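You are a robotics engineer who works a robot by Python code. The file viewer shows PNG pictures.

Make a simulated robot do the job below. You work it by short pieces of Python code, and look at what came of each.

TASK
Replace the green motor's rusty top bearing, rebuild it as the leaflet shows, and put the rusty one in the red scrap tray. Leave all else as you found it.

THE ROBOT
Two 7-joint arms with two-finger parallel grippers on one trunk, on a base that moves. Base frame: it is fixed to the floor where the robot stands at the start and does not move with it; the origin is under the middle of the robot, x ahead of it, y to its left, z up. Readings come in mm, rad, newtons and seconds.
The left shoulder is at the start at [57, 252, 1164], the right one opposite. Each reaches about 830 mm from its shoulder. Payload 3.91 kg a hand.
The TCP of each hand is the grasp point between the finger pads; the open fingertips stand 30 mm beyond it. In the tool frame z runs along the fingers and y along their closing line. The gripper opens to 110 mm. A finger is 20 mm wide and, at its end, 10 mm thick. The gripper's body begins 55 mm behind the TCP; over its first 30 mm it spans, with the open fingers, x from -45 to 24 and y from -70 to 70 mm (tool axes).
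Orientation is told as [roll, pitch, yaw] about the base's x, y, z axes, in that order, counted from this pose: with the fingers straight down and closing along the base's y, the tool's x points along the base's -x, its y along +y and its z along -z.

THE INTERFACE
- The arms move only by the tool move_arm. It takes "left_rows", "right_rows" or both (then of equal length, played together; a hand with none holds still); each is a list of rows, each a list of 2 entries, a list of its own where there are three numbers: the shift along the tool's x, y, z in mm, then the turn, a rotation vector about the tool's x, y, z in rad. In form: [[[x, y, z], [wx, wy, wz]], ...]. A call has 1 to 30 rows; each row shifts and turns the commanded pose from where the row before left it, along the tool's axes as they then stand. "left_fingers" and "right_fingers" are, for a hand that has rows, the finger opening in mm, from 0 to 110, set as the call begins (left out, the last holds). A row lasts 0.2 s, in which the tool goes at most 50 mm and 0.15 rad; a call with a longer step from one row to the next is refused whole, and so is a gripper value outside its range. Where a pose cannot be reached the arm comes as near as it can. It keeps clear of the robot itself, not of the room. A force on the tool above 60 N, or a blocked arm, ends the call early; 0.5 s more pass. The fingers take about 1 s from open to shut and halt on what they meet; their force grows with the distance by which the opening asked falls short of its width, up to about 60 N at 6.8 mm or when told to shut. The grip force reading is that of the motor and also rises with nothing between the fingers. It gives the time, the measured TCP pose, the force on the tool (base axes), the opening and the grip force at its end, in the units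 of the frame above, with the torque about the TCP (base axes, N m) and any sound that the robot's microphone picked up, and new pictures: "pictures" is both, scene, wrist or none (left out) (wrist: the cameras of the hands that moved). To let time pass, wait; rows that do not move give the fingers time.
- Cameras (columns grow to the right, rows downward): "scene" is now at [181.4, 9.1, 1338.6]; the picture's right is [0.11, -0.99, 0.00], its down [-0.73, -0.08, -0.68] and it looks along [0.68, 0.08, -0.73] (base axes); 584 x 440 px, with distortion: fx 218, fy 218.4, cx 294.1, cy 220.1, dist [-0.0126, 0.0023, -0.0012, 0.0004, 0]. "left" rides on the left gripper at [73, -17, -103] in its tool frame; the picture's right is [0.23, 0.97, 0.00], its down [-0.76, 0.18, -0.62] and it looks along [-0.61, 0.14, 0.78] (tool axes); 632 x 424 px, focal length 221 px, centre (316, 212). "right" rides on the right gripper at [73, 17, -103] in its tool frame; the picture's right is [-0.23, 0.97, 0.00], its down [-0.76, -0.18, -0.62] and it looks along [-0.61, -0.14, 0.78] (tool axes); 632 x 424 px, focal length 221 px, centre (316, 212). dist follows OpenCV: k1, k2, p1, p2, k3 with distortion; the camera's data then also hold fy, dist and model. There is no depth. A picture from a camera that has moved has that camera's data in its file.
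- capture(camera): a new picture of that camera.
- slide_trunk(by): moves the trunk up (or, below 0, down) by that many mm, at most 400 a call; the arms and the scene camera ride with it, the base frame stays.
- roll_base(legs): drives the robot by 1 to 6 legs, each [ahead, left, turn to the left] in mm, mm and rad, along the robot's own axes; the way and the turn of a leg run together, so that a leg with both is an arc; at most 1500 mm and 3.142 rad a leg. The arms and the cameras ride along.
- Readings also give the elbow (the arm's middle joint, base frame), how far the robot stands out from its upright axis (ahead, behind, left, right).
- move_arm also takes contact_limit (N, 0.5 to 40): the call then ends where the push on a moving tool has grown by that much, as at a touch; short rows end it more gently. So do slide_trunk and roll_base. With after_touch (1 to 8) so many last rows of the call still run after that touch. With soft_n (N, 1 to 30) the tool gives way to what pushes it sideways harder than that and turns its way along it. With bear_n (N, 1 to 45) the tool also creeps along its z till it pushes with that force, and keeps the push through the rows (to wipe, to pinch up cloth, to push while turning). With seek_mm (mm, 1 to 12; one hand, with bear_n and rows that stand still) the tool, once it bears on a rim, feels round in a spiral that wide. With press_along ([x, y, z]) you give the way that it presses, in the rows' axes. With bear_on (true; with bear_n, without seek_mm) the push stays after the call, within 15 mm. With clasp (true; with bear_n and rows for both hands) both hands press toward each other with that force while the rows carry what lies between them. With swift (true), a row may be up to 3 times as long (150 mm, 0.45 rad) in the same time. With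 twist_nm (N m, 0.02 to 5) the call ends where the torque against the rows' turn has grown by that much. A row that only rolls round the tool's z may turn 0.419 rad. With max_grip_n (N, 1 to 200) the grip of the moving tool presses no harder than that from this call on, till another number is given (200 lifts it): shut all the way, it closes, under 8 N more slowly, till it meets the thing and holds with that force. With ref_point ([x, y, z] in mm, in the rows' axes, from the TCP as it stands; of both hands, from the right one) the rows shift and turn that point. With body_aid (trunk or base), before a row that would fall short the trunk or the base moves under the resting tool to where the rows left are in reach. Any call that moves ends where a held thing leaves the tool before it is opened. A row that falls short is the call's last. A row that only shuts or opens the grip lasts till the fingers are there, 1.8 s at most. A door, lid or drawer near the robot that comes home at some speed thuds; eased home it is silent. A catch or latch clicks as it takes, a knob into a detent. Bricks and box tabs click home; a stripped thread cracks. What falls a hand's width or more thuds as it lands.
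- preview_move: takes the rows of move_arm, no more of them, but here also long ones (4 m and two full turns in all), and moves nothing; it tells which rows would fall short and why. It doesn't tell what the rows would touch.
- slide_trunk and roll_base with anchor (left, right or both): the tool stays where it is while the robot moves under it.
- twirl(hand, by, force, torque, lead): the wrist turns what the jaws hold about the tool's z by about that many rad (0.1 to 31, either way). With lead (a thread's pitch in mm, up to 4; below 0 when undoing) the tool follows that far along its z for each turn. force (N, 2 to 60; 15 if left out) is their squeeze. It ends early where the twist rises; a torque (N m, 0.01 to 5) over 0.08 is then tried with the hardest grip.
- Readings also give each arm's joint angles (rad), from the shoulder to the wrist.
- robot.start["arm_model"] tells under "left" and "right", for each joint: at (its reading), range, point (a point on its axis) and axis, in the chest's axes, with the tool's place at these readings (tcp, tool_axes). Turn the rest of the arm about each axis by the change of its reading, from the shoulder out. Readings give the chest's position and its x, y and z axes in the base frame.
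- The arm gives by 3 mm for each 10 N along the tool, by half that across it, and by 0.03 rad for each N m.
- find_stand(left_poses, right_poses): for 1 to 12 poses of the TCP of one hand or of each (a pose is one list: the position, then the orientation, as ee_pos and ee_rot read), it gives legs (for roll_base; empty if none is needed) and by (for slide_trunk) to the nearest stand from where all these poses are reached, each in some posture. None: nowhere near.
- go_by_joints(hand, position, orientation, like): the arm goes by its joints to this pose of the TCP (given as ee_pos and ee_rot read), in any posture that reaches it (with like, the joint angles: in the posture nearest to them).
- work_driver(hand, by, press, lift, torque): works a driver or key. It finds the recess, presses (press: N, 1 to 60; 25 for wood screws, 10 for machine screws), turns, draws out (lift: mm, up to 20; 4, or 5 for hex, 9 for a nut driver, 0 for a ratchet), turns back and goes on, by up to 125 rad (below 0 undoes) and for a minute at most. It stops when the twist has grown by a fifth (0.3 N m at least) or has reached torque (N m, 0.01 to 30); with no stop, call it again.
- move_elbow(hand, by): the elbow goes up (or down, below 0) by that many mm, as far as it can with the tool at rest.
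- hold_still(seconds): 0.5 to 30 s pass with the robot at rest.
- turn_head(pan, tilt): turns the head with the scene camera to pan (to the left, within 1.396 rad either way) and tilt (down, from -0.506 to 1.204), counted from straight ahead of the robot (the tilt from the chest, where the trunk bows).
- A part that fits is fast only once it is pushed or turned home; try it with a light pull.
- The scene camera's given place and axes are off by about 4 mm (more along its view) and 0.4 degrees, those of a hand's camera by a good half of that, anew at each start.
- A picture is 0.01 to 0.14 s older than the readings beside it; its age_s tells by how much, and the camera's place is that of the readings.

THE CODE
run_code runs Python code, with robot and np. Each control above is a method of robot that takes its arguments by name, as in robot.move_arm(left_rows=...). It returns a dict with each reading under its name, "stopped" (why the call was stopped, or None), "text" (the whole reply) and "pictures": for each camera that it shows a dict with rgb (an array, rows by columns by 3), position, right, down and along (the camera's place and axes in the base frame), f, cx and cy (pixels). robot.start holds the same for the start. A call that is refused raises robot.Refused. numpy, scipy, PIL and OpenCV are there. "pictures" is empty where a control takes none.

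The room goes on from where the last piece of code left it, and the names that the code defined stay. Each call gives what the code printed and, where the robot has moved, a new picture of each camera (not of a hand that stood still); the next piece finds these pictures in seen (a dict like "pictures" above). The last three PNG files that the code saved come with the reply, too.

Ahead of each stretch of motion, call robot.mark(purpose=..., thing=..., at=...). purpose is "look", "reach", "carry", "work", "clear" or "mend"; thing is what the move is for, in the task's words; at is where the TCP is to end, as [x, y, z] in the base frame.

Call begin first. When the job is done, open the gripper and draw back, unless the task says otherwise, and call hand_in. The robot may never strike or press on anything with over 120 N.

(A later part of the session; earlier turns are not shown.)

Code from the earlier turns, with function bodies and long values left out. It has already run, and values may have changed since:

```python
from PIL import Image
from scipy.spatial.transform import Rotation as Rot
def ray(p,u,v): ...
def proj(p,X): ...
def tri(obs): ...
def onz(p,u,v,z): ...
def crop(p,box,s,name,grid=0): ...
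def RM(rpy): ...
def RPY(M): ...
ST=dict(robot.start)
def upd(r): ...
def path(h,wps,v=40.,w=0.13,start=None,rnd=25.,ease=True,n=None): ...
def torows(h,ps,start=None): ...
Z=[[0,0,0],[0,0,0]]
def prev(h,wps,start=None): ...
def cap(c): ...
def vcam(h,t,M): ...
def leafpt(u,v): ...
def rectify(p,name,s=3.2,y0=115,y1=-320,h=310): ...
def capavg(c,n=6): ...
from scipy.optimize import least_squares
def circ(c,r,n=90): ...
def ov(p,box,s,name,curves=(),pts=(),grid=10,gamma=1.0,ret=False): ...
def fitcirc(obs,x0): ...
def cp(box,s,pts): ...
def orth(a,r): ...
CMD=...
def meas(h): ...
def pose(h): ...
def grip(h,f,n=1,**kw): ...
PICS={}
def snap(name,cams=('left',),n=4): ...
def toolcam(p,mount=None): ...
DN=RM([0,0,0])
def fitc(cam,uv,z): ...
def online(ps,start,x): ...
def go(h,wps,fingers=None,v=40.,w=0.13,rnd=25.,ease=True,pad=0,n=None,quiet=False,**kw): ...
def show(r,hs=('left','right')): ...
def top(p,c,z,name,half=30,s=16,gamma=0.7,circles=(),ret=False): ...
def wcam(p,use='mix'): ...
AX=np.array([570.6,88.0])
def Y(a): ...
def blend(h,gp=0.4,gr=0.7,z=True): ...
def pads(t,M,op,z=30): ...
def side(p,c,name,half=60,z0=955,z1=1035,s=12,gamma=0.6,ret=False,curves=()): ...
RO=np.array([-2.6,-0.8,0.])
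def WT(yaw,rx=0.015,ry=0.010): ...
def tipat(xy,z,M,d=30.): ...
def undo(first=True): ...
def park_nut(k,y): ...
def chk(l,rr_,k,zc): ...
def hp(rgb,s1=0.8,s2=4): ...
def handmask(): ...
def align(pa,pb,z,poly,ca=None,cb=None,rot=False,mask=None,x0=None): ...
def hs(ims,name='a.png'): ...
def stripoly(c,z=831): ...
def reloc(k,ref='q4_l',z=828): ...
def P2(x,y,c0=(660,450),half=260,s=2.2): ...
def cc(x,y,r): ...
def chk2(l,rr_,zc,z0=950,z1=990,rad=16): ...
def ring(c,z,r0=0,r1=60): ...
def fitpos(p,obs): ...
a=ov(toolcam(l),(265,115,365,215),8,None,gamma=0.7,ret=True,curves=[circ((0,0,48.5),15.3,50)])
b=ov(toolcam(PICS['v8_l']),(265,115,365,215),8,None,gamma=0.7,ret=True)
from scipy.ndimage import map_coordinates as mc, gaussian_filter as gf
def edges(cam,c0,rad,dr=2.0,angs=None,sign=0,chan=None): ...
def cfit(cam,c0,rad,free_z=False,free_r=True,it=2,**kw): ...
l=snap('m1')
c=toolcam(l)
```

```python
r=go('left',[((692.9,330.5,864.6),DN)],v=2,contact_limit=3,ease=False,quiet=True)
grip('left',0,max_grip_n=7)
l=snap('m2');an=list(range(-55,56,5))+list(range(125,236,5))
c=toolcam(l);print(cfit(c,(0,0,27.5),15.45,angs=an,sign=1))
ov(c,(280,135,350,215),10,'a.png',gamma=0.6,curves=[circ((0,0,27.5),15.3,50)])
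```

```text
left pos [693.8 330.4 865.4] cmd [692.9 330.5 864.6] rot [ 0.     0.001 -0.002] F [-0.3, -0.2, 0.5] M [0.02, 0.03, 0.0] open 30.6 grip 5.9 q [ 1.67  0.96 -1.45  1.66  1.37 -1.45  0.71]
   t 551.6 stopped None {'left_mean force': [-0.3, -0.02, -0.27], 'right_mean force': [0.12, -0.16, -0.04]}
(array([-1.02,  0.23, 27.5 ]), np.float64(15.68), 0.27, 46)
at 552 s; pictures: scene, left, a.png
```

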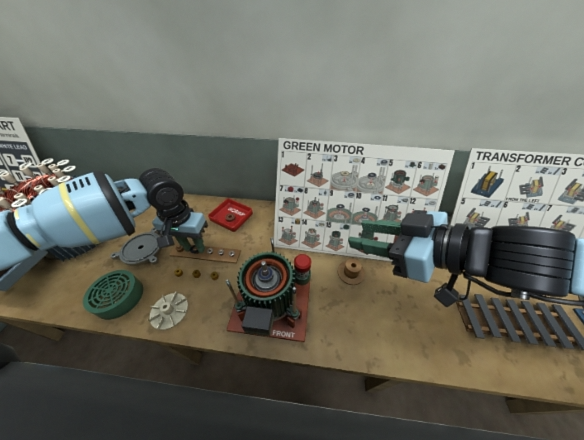

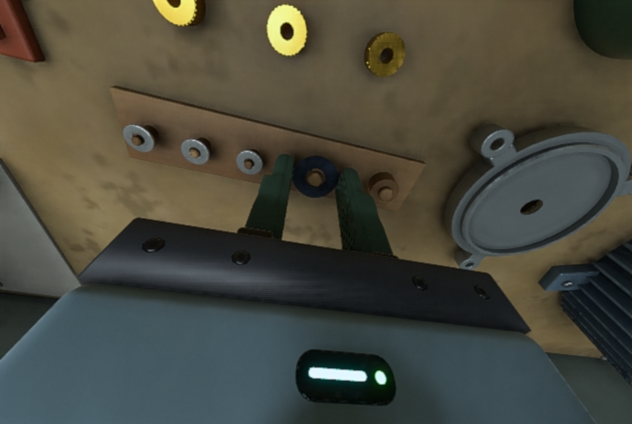

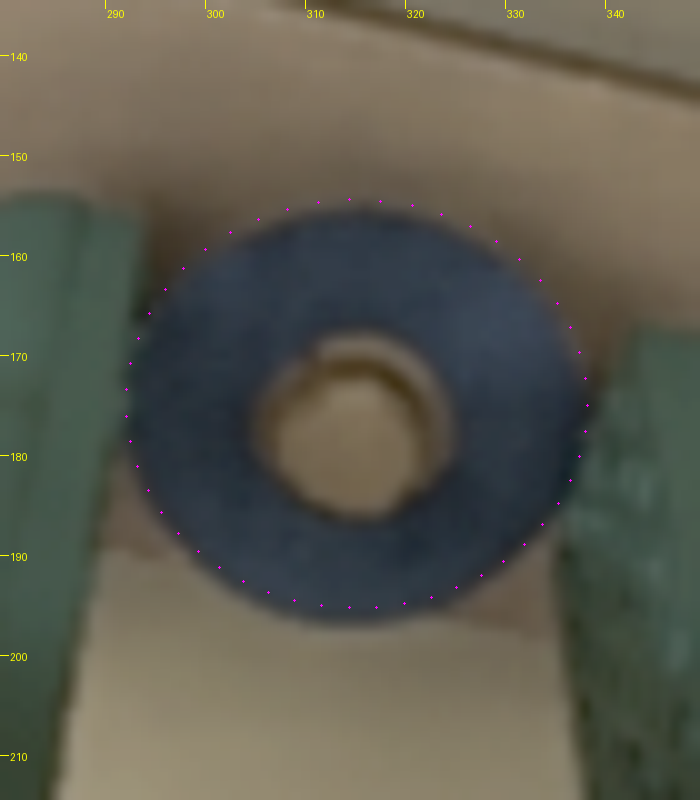

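```python
robot.mark(purpose='carry',thing='wave washer',at=[570.2,87.6,995])
t=CMD['left'][0].copy()
go('left',[(t+[0.2,0,9],None)],v=2.5,ease=False,quiet=True)
r=go('left',[((690,325,930),None),((625,215,1058),Y(0.5)),((570.2,87.6,1058),Y(1.0)),((570.2,87.6,1036),Y(1.0))],v=36,rnd=25)
l,rr_=snap('m3',('left','right'))
c=toolcam(l)
t,M=CMD['left']
a=side(rr_,AX+RO[:2]+[0.3,0],None,half=28,z0=985,z1=1025,s=17,ret=True,curves=pads(t+RO,M,ST['left_opening']))
b=ov(c,(280,135,350,215),8.5,None,gamma=0.6,ret=True,curves=[circ((-0.7,0.2,27),15.4,50),circ((-0.7,0.2,32.3),4.85,20)])
hs([a,b])
```

```text
left pos [ 570.8   88.3 1035.7] cmd [ 570.2   87.6 1036. ] rot [ 0.    -0.004  1.   ] F [-0.4, 0.5, -0.9] M [0.0, -0.03, 0.03] open 30.6 grip 5.3 q [ 2.05  0.52 -1.43  2.08  1.7  -1.7   2.57]
   t 555.7 stopped None {}
at 556 s; pictures: scene, left, a.png
```

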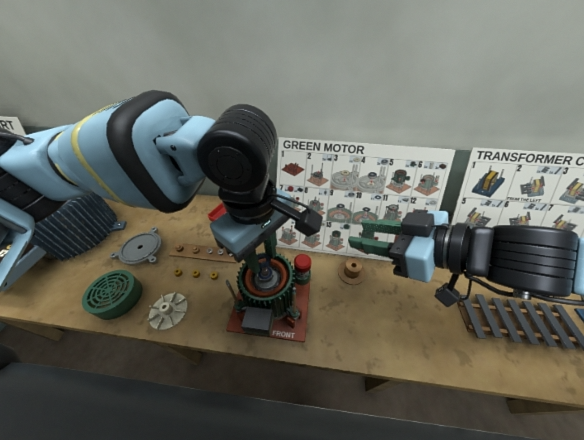

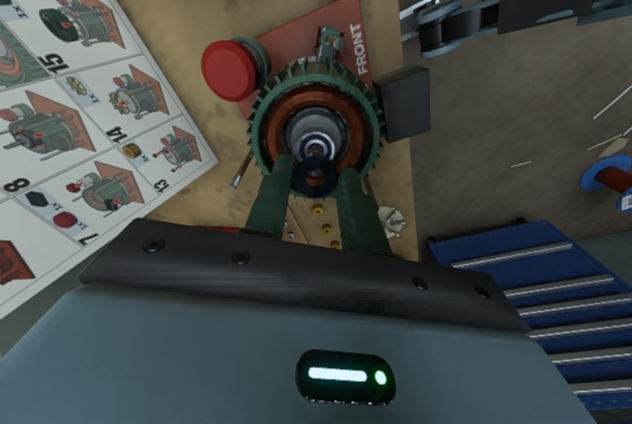

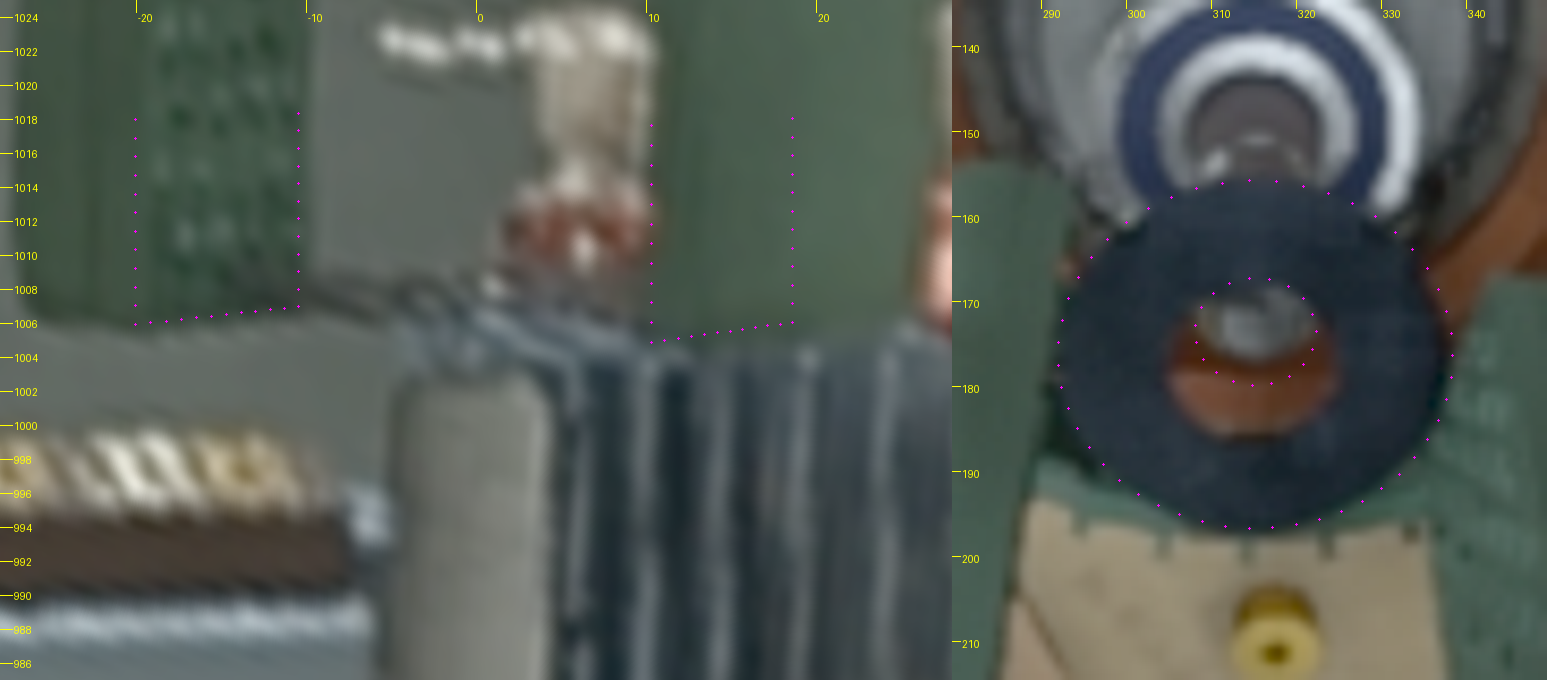

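```python
l=PICS['m3_l'];c=toolcam(l)
an=list(range(-100,101,5))
print('outer',cfit(c,(0.5,0.5,70),16,angs=an,sign=-1,dr=1.5))
print('inner race',cfit(c,(0.5,0.5,70),9.5,angs=an,sign=-1,dr=1.5))
print('bore',cfit(c,(0.5,0.5,70),6.5,angs=an,sign=1,dr=1.5))
ov(c,(285,120,345,200),12,'a.png',gamma=0.6,curves=[circ((0.6,0.4,70),16,50),circ((0.6,0.4,70),6,30),circ((0.6,0.4,32.3),4.85,30)],pts=[(0,0,70),(0,0,32.3)])
```

```text
outer (array([-0.28, -0.18, 70.  ]), np.float64(15.68), 0.13, 41)
inner race (array([-0.06, -0.03, 70.  ]), np.float64(9.38), 0.05, 41)
bore (array([-0.36, -0.09, 70.  ]), np.float64(6.87), 0.04, 41)
at 556 s; pictures: a.png
```

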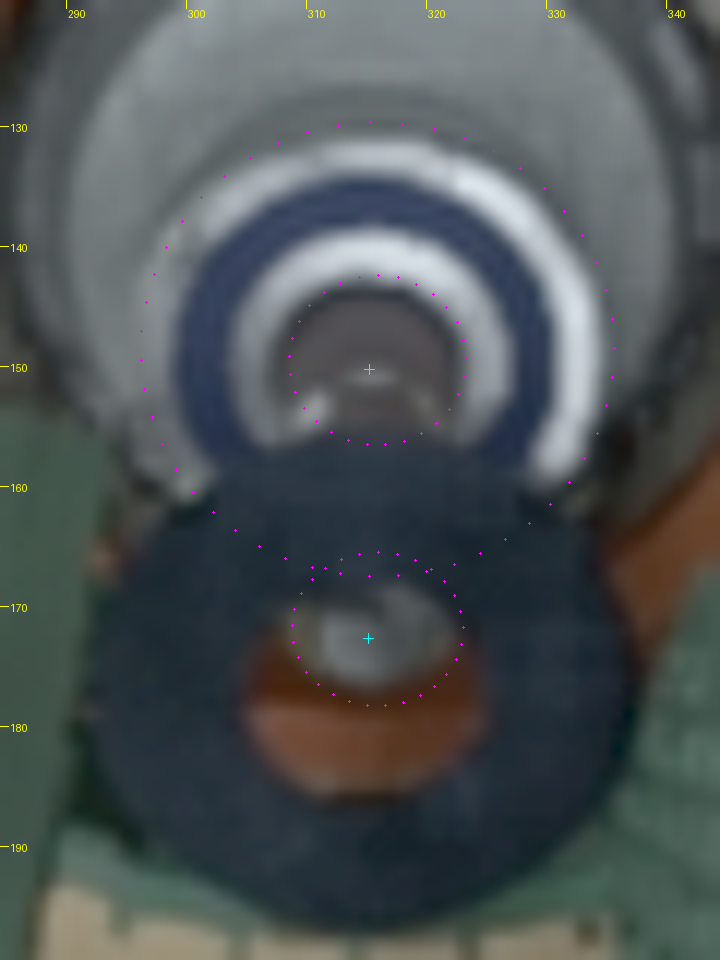

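```python
r=go('left',[((569.9,87.2,1032),None),((569.9,87.2,1012.5),None)],v=3.5,rnd=1,contact_limit=2)
l,rr_=snap('m4',('left','right'))
c=toolcam(l)
t,M=CMD['left']
a=side(rr_,AX+RO[:2]+[0.3,0],None,half=28,z0=955,z1=995,s=17,ret=True,curves=pads(t+RO,M,ST['left_opening']))
b=ov(c,(280,135,350,215),8.5,None,gamma=0.6,ret=True,curves=[circ((-0.7,0.2,27),15.4,50),circ((-0.7,0.2,t[2]-1003.7),4.85,20),circ((-0.7,0.2,t[2]-966),16,50)])
hs([a,b])
```

```text
left pos [ 570.7   88.4 1012.7] cmd [ 569.9   87.2 1012.5] rot [ 0.    -0.002  1.   ] F [0.0, 0.5, 0.0] M [0.0, -0.01, 0.01] open 30.6 grip 5.1 q [ 2.01  0.53 -1.46  2.09  1.64 -1.67  2.57]
   t 557.8 stopped None {}
at 558 s; pictures: scene, left, a.png
```

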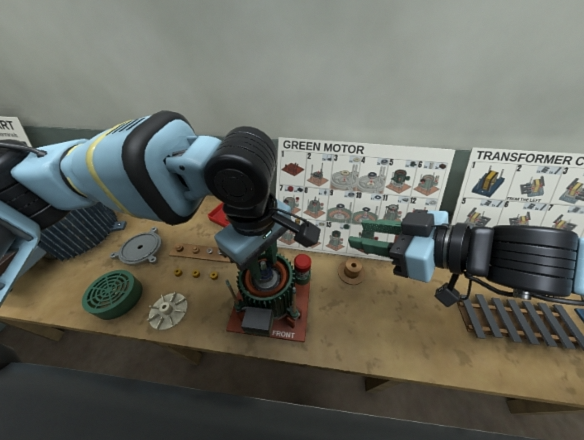

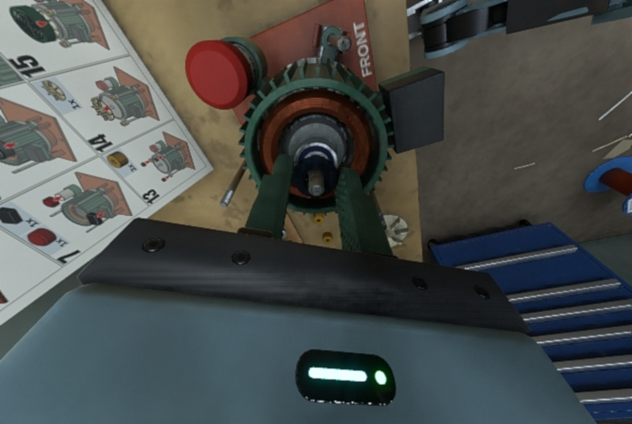

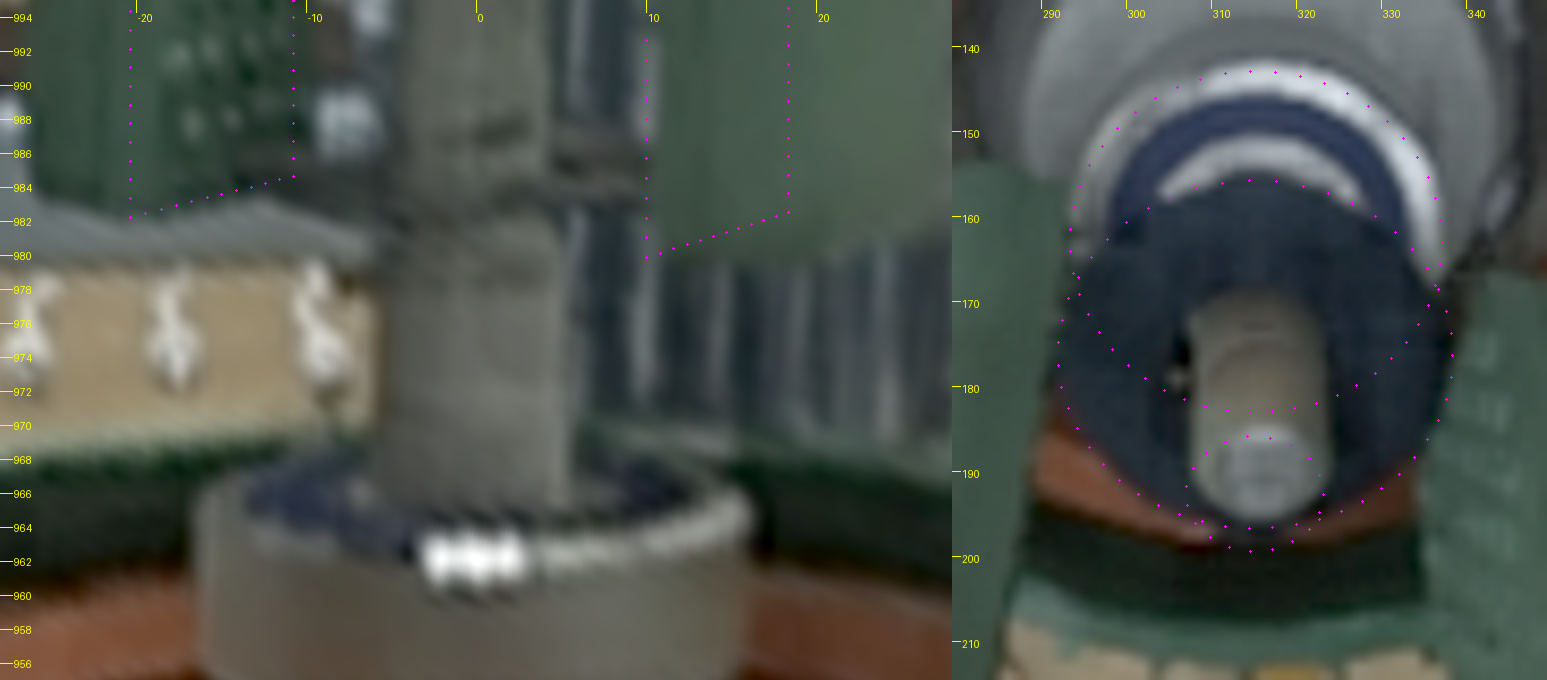

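```python
r=go('left',[((569.3,86.8,1011),None),((569.4,86.9,994.5),None)],v=2.2,rnd=0.5,contact_limit=1.8,ease=False)
l,rr_=snap('m5',('left','right'))
c=toolcam(l)
t,M=CMD['left']
a=side(rr_,AX+RO[:2]+[0.3,0],None,half=28,z0=955,z1=995,s=17,ret=True,curves=pads(t+RO,M,ST['left_opening']))
b=ov(c,(280,135,350,215),8.5,None,gamma=0.6,ret=True,curves=[circ((-0.7,0.2,27),15.4,50),circ((-0.7,0.2,t[2]-1003.7),4.85,20)])
hs([a,b])
```

```text
left pos [571.7  87.4 995.3] cmd [569.4  86.9 995.3] rot [ 0.    -0.002  1.   ] F [0.2, -0.4, -0.3] M [-0.01, -0.01, 0.02] open 30.6 grip 5.6 q [ 1.98  0.53 -1.48  2.1   1.6  -1.66  2.57]
   t 560.5 stopped stopped in row 9 (left hand): the force on the tool changed by as much as was asked; the commanded pose now lies on the row's line, as far along as the tool got {}
at 560 s; pictures: scene, left, a.png
```

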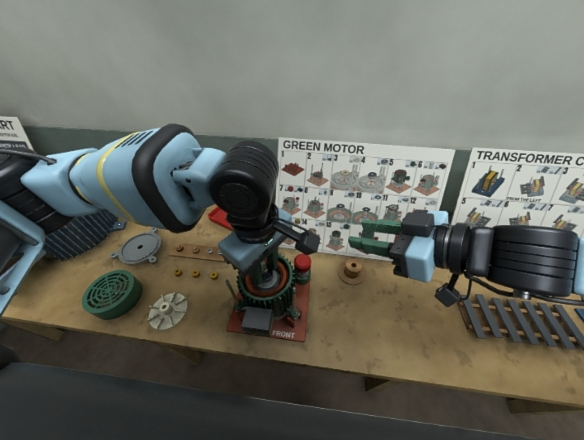

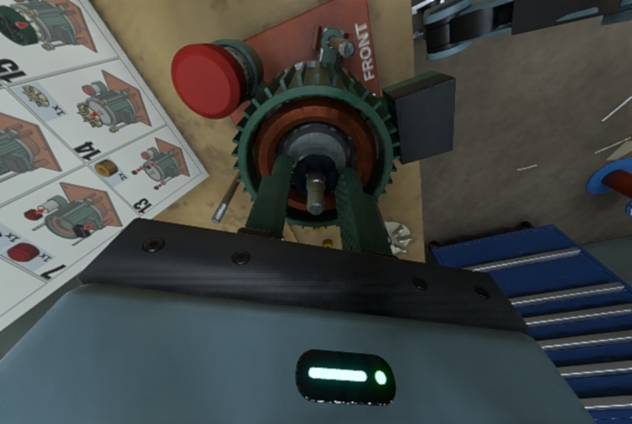

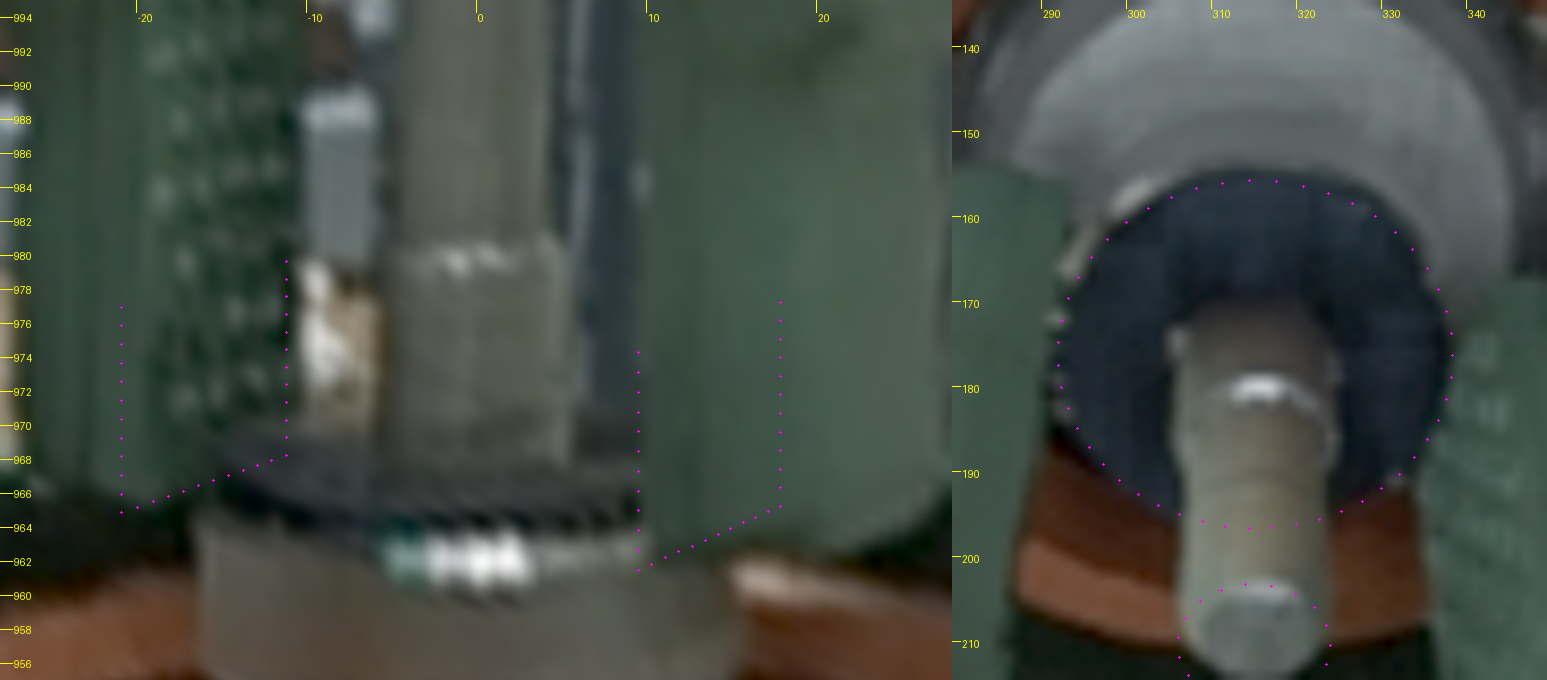

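```python
robot.mark(purpose='clear',thing='wave washer',at=[570,87,1045])
grip('left',40,n=2)
t=CMD['left'][0].copy()
go('left',[((570,87.3,1040),None)],v=20,quiet=True)
l,rr_=snap('m6',('left','right'))
a=side(rr_,AX+RO[:2]+[0.3,0],None,half=28,z0=950,z1=990,s=17,ret=True)
a0=side(PICS['v0_r'],AX+RO[:2]+[0.3,0],None,half=28,z0=950,z1=990,s=17,ret=True)
hs([a,a0],'b.png')
ov(toolcam(l),(280,110,350,190),10,'a.png',gamma=0.6)
for k in ['s0_l','s1_l','s2_l','s3_l','s4_l','s5_l']:
    print(k,PICS[k]['meas'][0],PICS[k]['cmd'][0].round(1),PICS[k]['open'],Rot.from_matrix(DN.T@PICS[k]['meas'][1]).as_rotvec().round(3))
hs([PICS[k]['rgb'][:300,120:520].repeat(2,0).repeat(2,1) for k in('s1_l','s4_l')],'c.png')
```

```text
left pos [571.7  87.3 995.3] cmd [569.4  86.9 995.3] rot [ 0.    -0.002  1.   ] F [0.2, -0.6, -0.1] M [0.04, 0.0, 0.03] open 39.5 grip 0.0 q [ 1.98  0.53 -1.48  2.1   1.6  -1.65  2.57]
   t 561.2 stopped None {'left_mean force': [-0.21, -0.02, 0.36], 'right_mean force': [-0.14, 0.29, -0.27]}
s0_l [ 570.6   86.7 1017. ] [ 570.6   88.  1016. ] 108.0 [-0.001 -0.003 -0.   ]
s1_l [ 570.7   86.8 1004.1] [ 570.6   88.  1003.2] 99.3 [ 0.001 -0.003  0.   ]
s2_l [ 571.2   87.9 1022.2] [ 570.6   88.  1021. ] 99.3 [ 0.001 -0.003  0.   ]
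s3_l [ 570.7   89.2 1062.3] [ 570.6   88.  1062. ] 99.3 [ 0.001 -0.003  0.   ]
s4_l [684.6 495.1 867. ] [685. 495. 867.] 99.3 [ 0.003  0.002 -0.   ]
s5_l [684.3 494.3 883.4] [685.  495.  884.3] 108.5 [ 0.001  0.002 -0.   ]
at 562 s; pictures: scene, left, b.png, a.png, c.png
```

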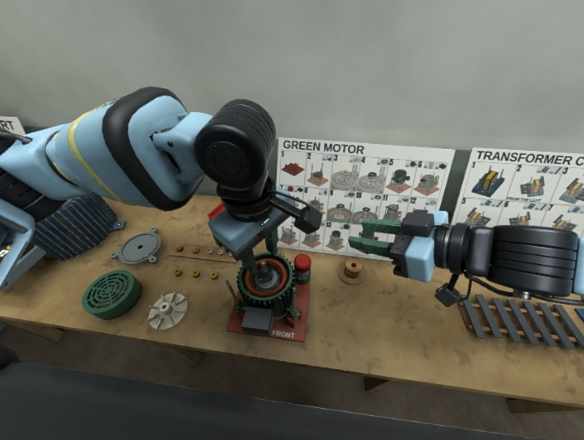

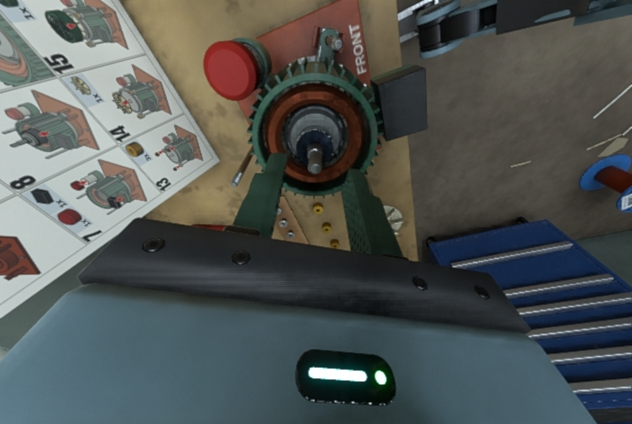

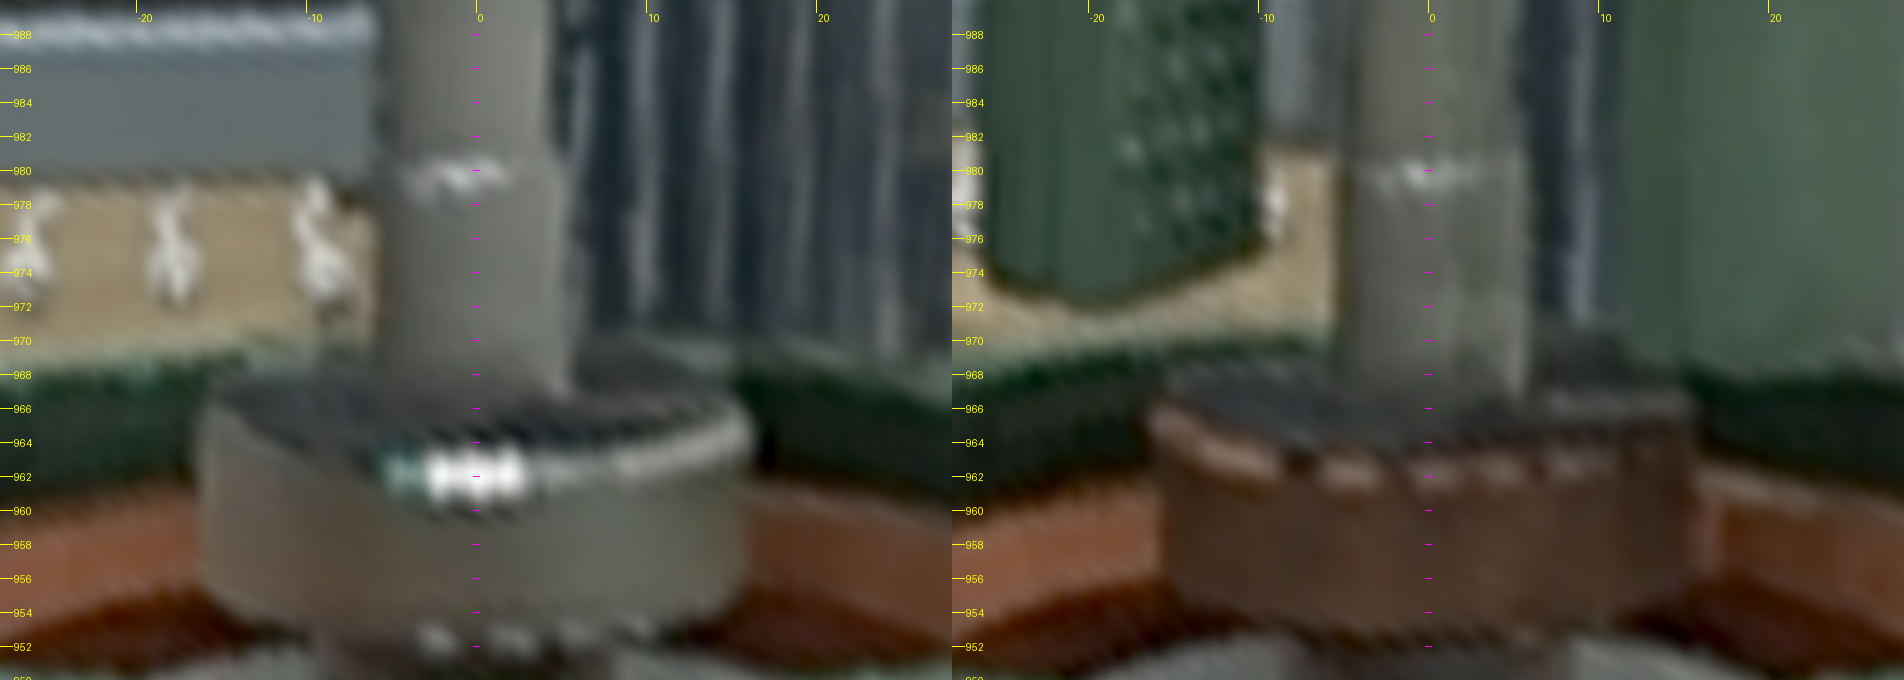

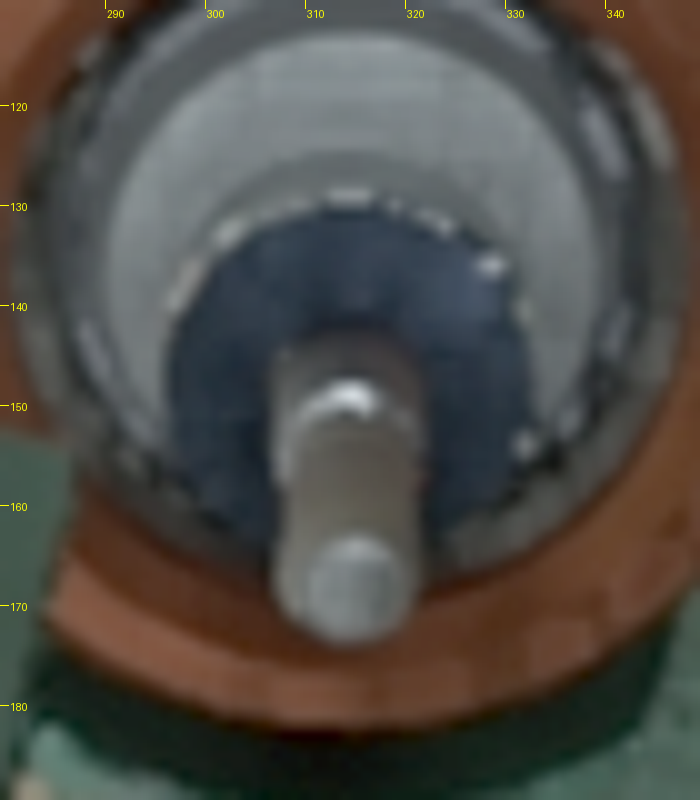

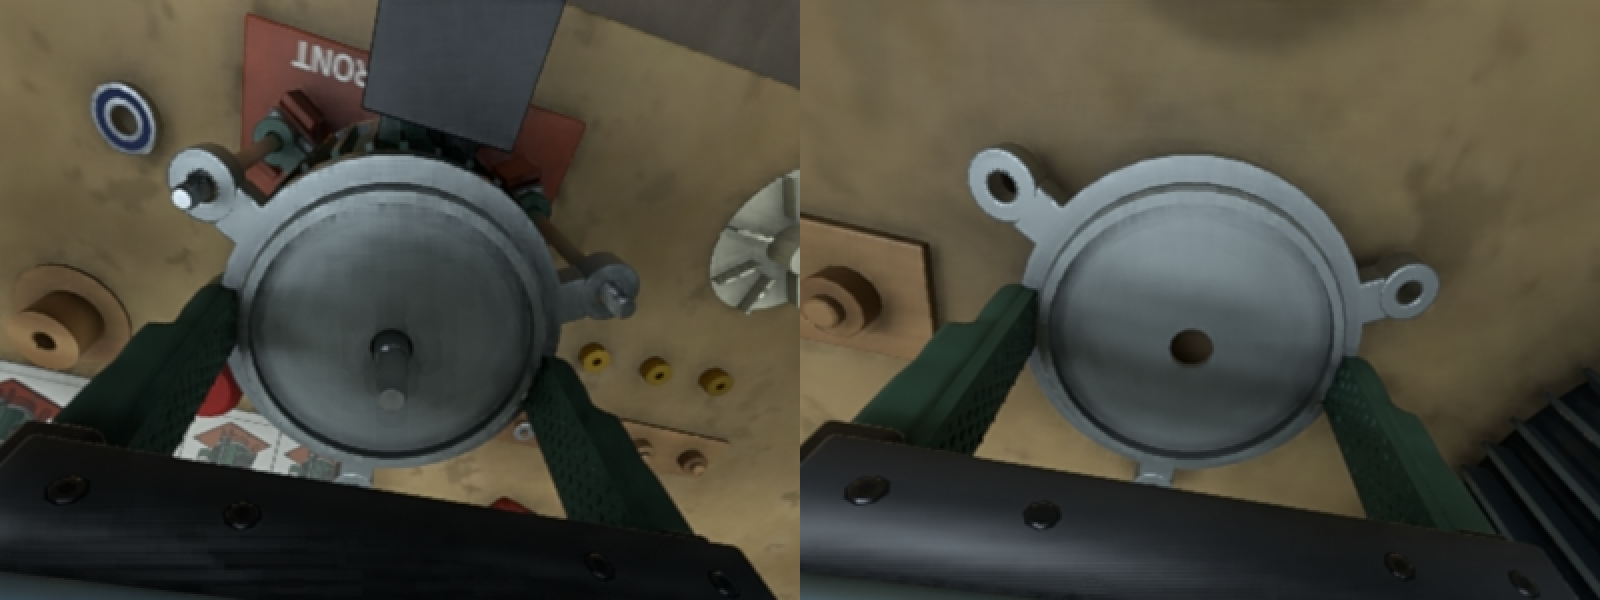

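```python
robot.mark(purpose='reach',thing='top end shield',at=[685,495,866.3])
r=go('left',[((590,160,1052),Y(0.8)),((685,495,960),DN),((685,495,884),DN)],v=42,rnd=30,fingers=108)
l=snap('m7')
def shfit(p,z):
    c=toolcam(p)
    out={}
    for k,(x,y) in dict(B=(35.4,-60.7),A=(33.6,61.2)).items():
        out[k]=cfit(c,(x,y,z),4,sign=1,dr=2.2,it=3)
    out['hole']=cfit(c,(0,0,z),6.5,sign=1,dr=2.5,it=3)
    return out
for k,z in [('s4_l',30),('s5_l',47),('m7_l',47)]: print(k,shfit(PICS[k],z))
hs([PICS[k]['rgb'][:300,120:520].repeat(2,0).repeat(2,1) for k in('s5_l','m7_l')],'a.png')
```

```text
left pos [685.2 497.2 883.7] cmd [685. 495. 884.] rot [-0.001  0.002 -0.001] F [-0.6, -0.5, 0.2] M [-0.05, -0.03, 0.01] open 107.8 grip 0.1 q [ 1.72  1.19 -1.46  1.46  1.49 -1.42  0.27]
   t 565.7 stopped None {}
s4_l {'B': (array([ 36.25, -60.36,  30.  ]), np.float64(3.91), 0.1, 60), 'A': (array([34.59, 61.  , 30.  ]), np.float64(3.83), 0.11, 60), 'hole': (array([ 0.81, -0.05, 30.  ]), np.float64(6.87), 0.24, 60)}
s5_l {'B': (array([ 36.04, -60.27,  47.  ]), np.float64(3.91), 0.05, 60), 'A': (array([34.3 , 60.96, 47.  ]), np.float64(3.88), 0.1, 60), 'hole': (array([ 0.14, -0.03, 47.  ]), np.float64(7.15), 0.05, 60)}
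m7_l {'B': (array([ 38.21, -61.19,  47.  ]), np.float64(3.91), 0.05, 60), 'A': (array([36.65, 58.56, 47.  ]), np.float64(4.0), 0.18, 54), 'hole': (array([ 2.88, -1.73, 47.  ]), np.float64(7.08), 0.05, 60)}
at 566 s; pictures: scene, left, a.png
```

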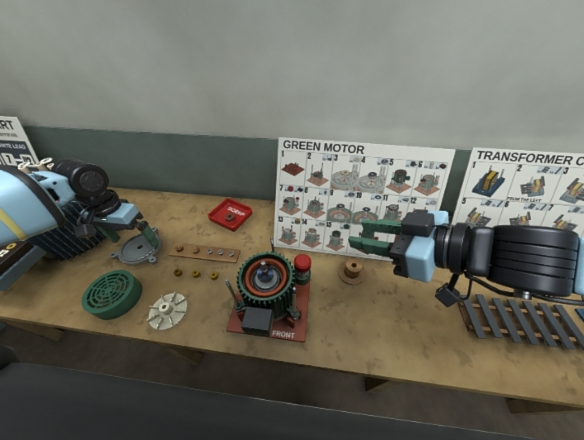

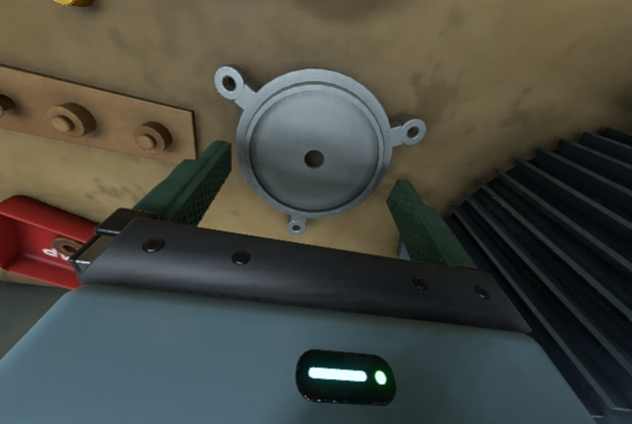

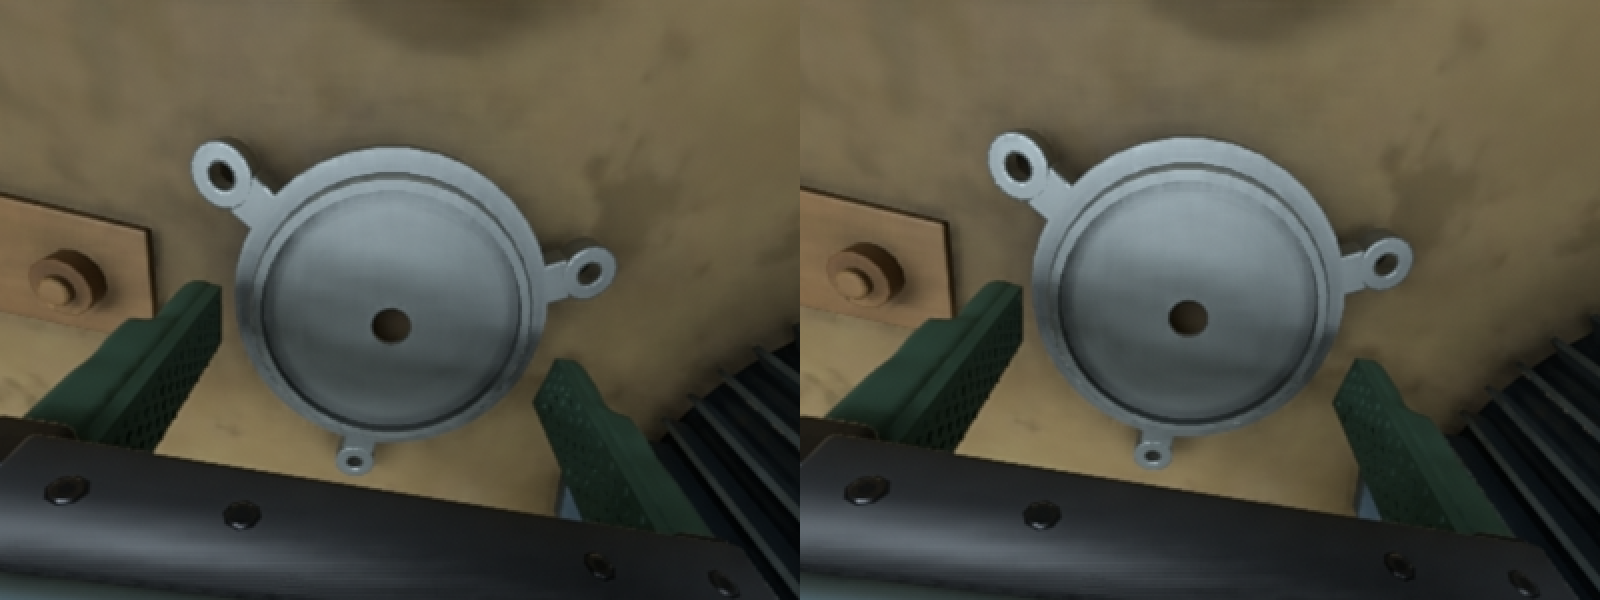

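```python
def mfit(cam,model,x0,free=(0,1,2,5),it=3,dr=1.8,ret=False):
    """model: (centre, radius, angles, sign) in the part's frame (axes as cam's frame); x = shift(3), rotvec(3)"""
    g=cam['rgb'].astype(float).mean(2);x=np.array(x0,float);free=list(free)
    def T(x,P): return Rot.from_rotvec(x[3:]).apply(P)+x[:3]
    for k in range(it):
        P=[];N=[];U=[]
        for c,r,an,sg in model:
            for a in np.radians(an):
                d=np.array([np.cos(a),np.sin(a),0]);rs=np.arange(r-dr,r+dr,0.05)
                uv=proj(cam,T(x,np.array(c)+rs[:,None]*d));p=mc(g,[uv[:,1],uv[:,0]],order=1,mode='nearest')
                e=np.gradient(gf(p,6,mode='nearest'));e=np.abs(e) if sg==0 else e*sg;i=np.argmax(e)
                if 3<i<len(rs)-4 and e[i]>0.15:
                    q=np.array(c)+r*d;tt=proj(cam,T(x,np.array([q,q+0.1*np.array([-d[1],d[0],0])])));tt=tt[1]-tt[0]
                    P.append(q);U.append(uv[i]);N.append(np.array([tt[1],-tt[0]])/np.linalg.norm(tt))
        P,N,U=map(np.array,(P,N,U))
        def res(y):
            xx=x.copy();xx[free]=y;return ((proj(cam,T(xx,P))-U)*N).sum(1)
        s=least_squares(res,x[free],loss='soft_l1',f_scale=0.2,x_scale=np.array([1,1,1,.02,.02,.02])[free]);x[free]=s.x
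    return np.r_[x[:3].round(2),x[3:].round(4)],round(float(np.median(np.abs(s.fun))),2),len(P)
def mcurves(model,x): return [Rot.from_rotvec(x[3:]).apply(np.array(c)+r*np.stack([np.cos(np.radians(an)),np.sin(np.radians(an)),0*np.array(an)],1))+x[:3] for c,r,an,sg in model]
A360=np.arange(0,360,10)
EAR={k:70*np.array([np.cos(a),np.sin(a),0]) for k,a in dict(A=np.radians(60),B=np.radians(-60),C=np.radians(180)).items()}
SHM=[(EAR['A'],3.9,A360,1),(EAR['B'],3.9,A360,1),((0,0,0),7,A360,1),((0,0,0),56,np.arange(-45,46,3),-1),(EAR['B'],9,np.arange(-150,-30,10),-1),(EAR['A'],9,np.arange(0,150,10),-1)]
for k,x0 in [('s3_l',(0.5,0,30)),('s4_l',(0.5,0,30)),('s5_l',(0.2,0,47)),('m7_l',(1.5,-1.5,49))]:
    print(k,mfit(toolcam(PICS[k]),SHM,[*x0,0,0,0.014]))
x=mfit(toolcam(PICS['m7_l']),SHM,[1.5,-1.5,49,0,0,0.014])[0]
ov(toolcam(PICS['m7_l']),(200,50,440,250),6,'a.png',curves=mcurves(SHM,x))
```

```text
s3_l (array([ 0.41  ,  0.01  , 30.07  ,  0.    ,  0.    ,  0.0177]), 0.33, 160)
s4_l (array([ 0.37  , -0.11  , 30.28  ,  0.    ,  0.    ,  0.0136]), 0.24, 166)
s5_l (array([ 0.06  , -0.1   , 47.39  ,  0.    ,  0.    ,  0.0145]), 0.21, 166)
m7_l (array([ 1.93  , -1.58  , 49.51  ,  0.    ,  0.    ,  0.0115]), 0.2, 166)
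at 566 s; pictures: a.png
```

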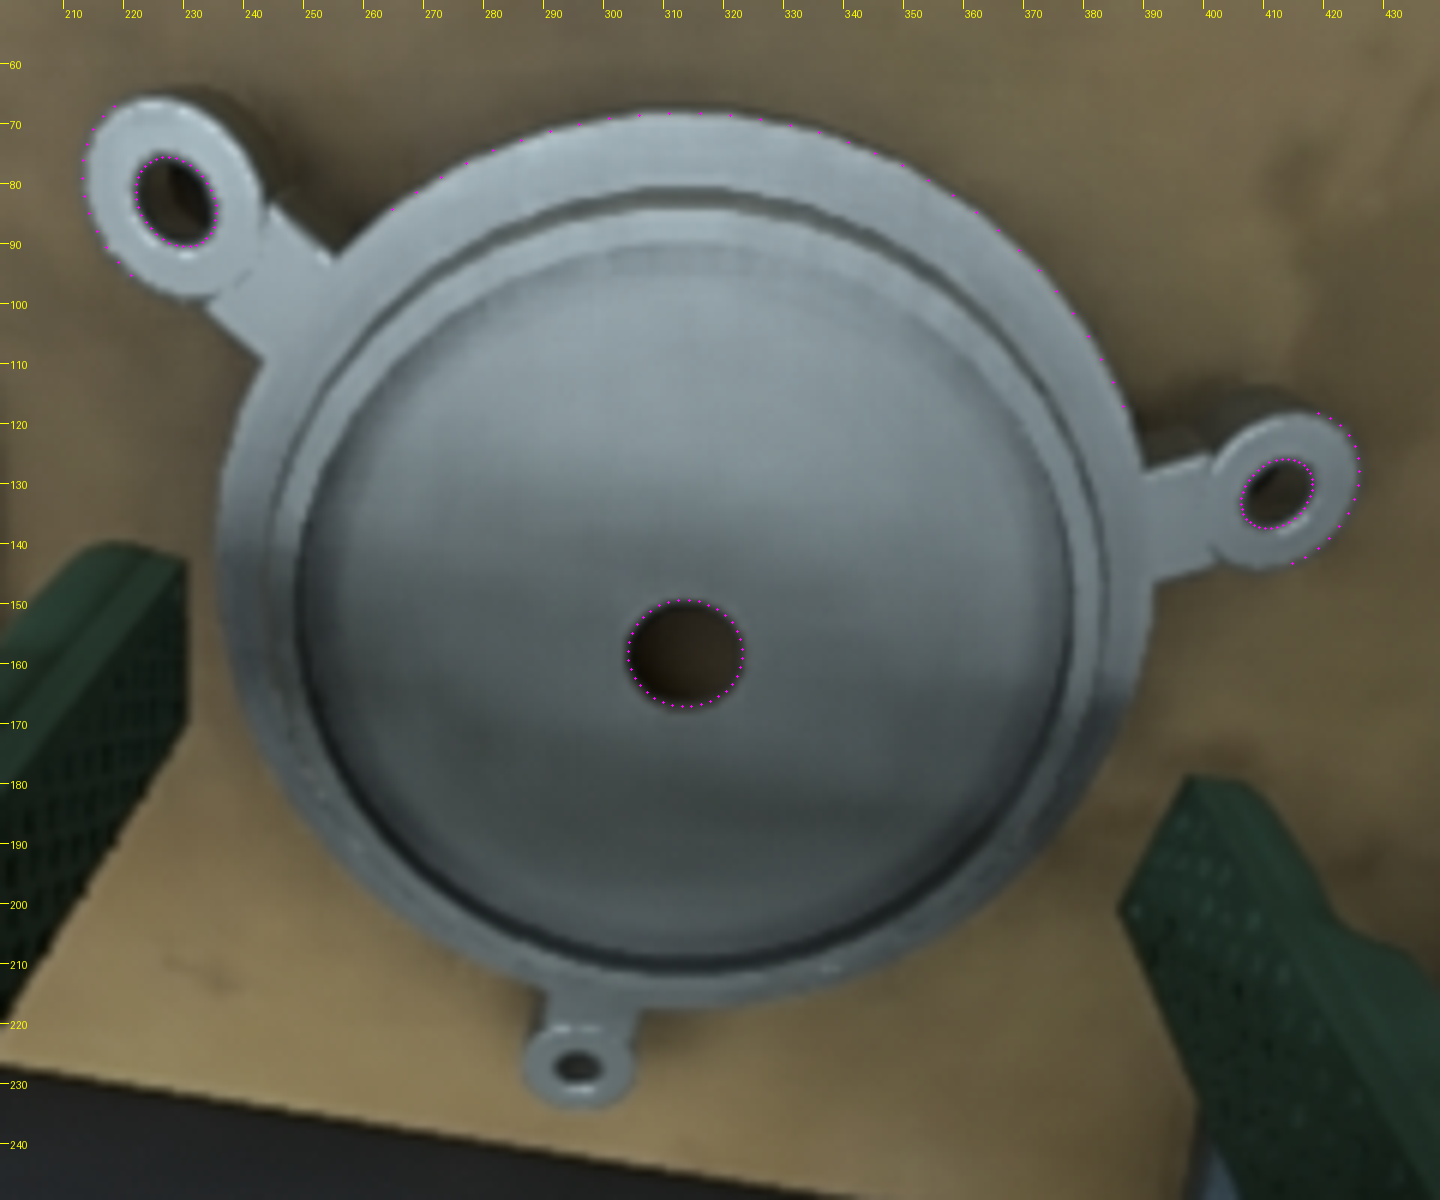

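```python
r=go('left',[((683.7,493.7,876),DN),((683.7,493.7,866.8),DN)],v=5,rnd=2,fingers=104.5,contact_limit=3)
l=snap('m8');print(mfit(toolcam(l),SHM,[0.3,0,32,0,0,0.012]))
```

```text
left pos [685.4 495.4 867.4] cmd [683.7 493.7 866.8] rot [-0.001  0.002 -0.001] F [-0.3, -0.2, -0.5] M [0.01, -0.02, -0.02] open 103.6 grip 0.0 q [ 1.69  1.18 -1.46  1.45  1.48 -1.39  0.27]
   t 567.1 stopped None {}
(array([ 0.69  , -0.36  , 32.39  ,  0.    ,  0.    ,  0.0116]), 0.26, 166)
at 567 s; pictures: scene, left
```

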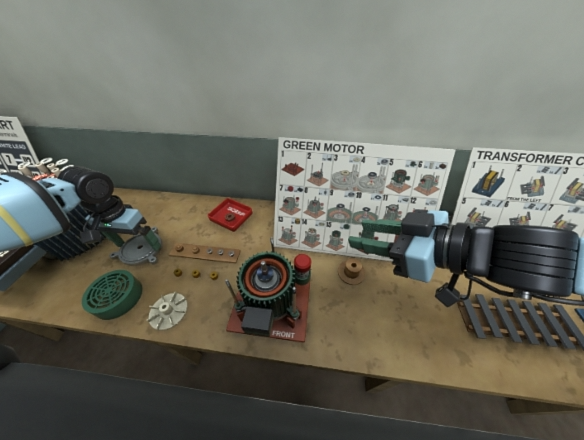

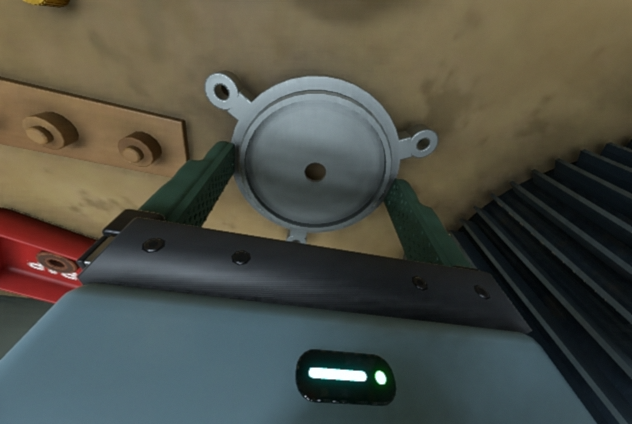

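```python
r=go('left',[((683.5,493.6,864.4),DN)],v=1.5,ease=False,contact_limit=3)
t0=CMD['left'][0].copy()
r=upd(robot.move_arm(left_rows=[Z]*4,bear_n=3,bear_on=True));show(r,('left',))
r=upd(robot.move_arm(left_rows=[Z]*3,bear_n=3,left_fingers=0,max_grip_n=45));show(r,('left',))
l=snap('m9');print(mfit(toolcam(l),SHM,[0.3,0,30,0,0,0.012]),mfit(toolcam(l),SHM,[0.3,0,30,0,0,0.012],free=range(6)))
for k in('s3_l','s4_l'):print(mfit(toolcam(PICS[k]),SHM,[0.3,0,30,0,0,0.012],free=range(6)))
print(r['text'])
```

```text
left pos [684.8 493.2 867.1] cmd [683.5 493.6 864.4] rot [-0.001  0.002 -0.001] F [0.0, -0.2, 1.9] M [0.01, -0.02, 0.06] open 103.6 grip 0.0 q [ 1.69  1.18 -1.46  1.45  1.48 -1.38  0.27]
   t 567.9 stopped None {}
left pos [684.8 493.3 867.1] cmd [683.5 493.6 864.4] rot [-0.001  0.    -0.001] F [0.2, -0.1, 2.8] M [0.0, -0.02, -0.02] open 103.6 grip 0.0 q [ 1.68  1.18 -1.46  1.45  1.48 -1.38  0.27]
   t 568.9 stopped None {'left_mean force': [0.0, -0.44, 3.19], 'left_still pressing with': 3, 'right_mean force': [-0.13, 0.0, 0.15]}
left pos [684.8 493.4 867.1] cmd [683.5 493.6 864.4] rot [-0.001  0.    -0.003] F [0.2, -0.2, 3.4] M [-0.03, 0.05, -0.02] open 99.0 grip 41.2 q [ 1.68  1.18 -1.46  1.45  1.48 -1.38  0.27]
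   t 569.9 stopped None {'left_mean force': [-0.01, 0.53, 3.31], 'right_mean force': [-0.29, 0.2, -0.09]}
(array([ 0.82  ,  0.06  , 30.28  ,  0.    ,  0.    ,  0.0114]), 0.28, 166) (array([ 0.88  ,  0.12  , 30.7   ,  0.0074,  0.0203,  0.0139]), 0.25, 166)
(array([ 0.41  ,  0.04  , 29.82  ,  0.0052, -0.0132,  0.0184]), 0.29, 161)
(array([ 0.43  , -0.05  , 30.76  ,  0.0078,  0.0213,  0.0163]), 0.22, 166)
time_s: 569.9
left_ee_pos: [684.8, 493.4, 867.1]
left_ee_rot: [-0.001, 0.0, -0.003]
left_ft_force: [0.2, -0.2, 3.4]
left_mean force: [-0.01, 0.53, 3.31]
left_moment: [-0.03, 0.05, -0.02]
left_opening: 99.0
left_grasp_force: 41.2
left_joint angles: [1.682, 1.178, -1.461, 1.452, 1.475, -1.381, 0.274]
left_elbow: [387.2, 546.4, 1116.3]
right_ee_pos: [623.0, -102.0, 1042.1]
right_ee_rot: [0.005, -1.101, 1.002]
right_ft_force: [0.4, -0.2, 0.6]
right_mean force: [-0.29, 0.2, -0.09]
right_moment: [0.0, 0.03, 0.01]
right_opening: 41.2
right_grasp_force: 0.1
right_joint angles: [2.192, 1.054, -1.916, 2.372, -2.374, 0.396, -2.295]
right_elbow: [424.8, -527.9, 1188.9]
left joints allow a turn about the tool's z of: [3.142, -2.618]
trunk travel left (down, up): [-423.0, 91.0]
robot x, y, heading: [181.0, 0.4, -0.001]
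stands out: [549.0, 281.0, 611.0, 597.0]
chest position: [220.6, 0.5, 1170.0]
chest axes: [[0.9113, -0.0008, -0.4117], [0.0009, 1.0, 0.0001], [0.4117, -0.0004, 0.9113]]
head pan, tilt: [0.113, 0.819]
at 570 s; pictures: scene, left
```

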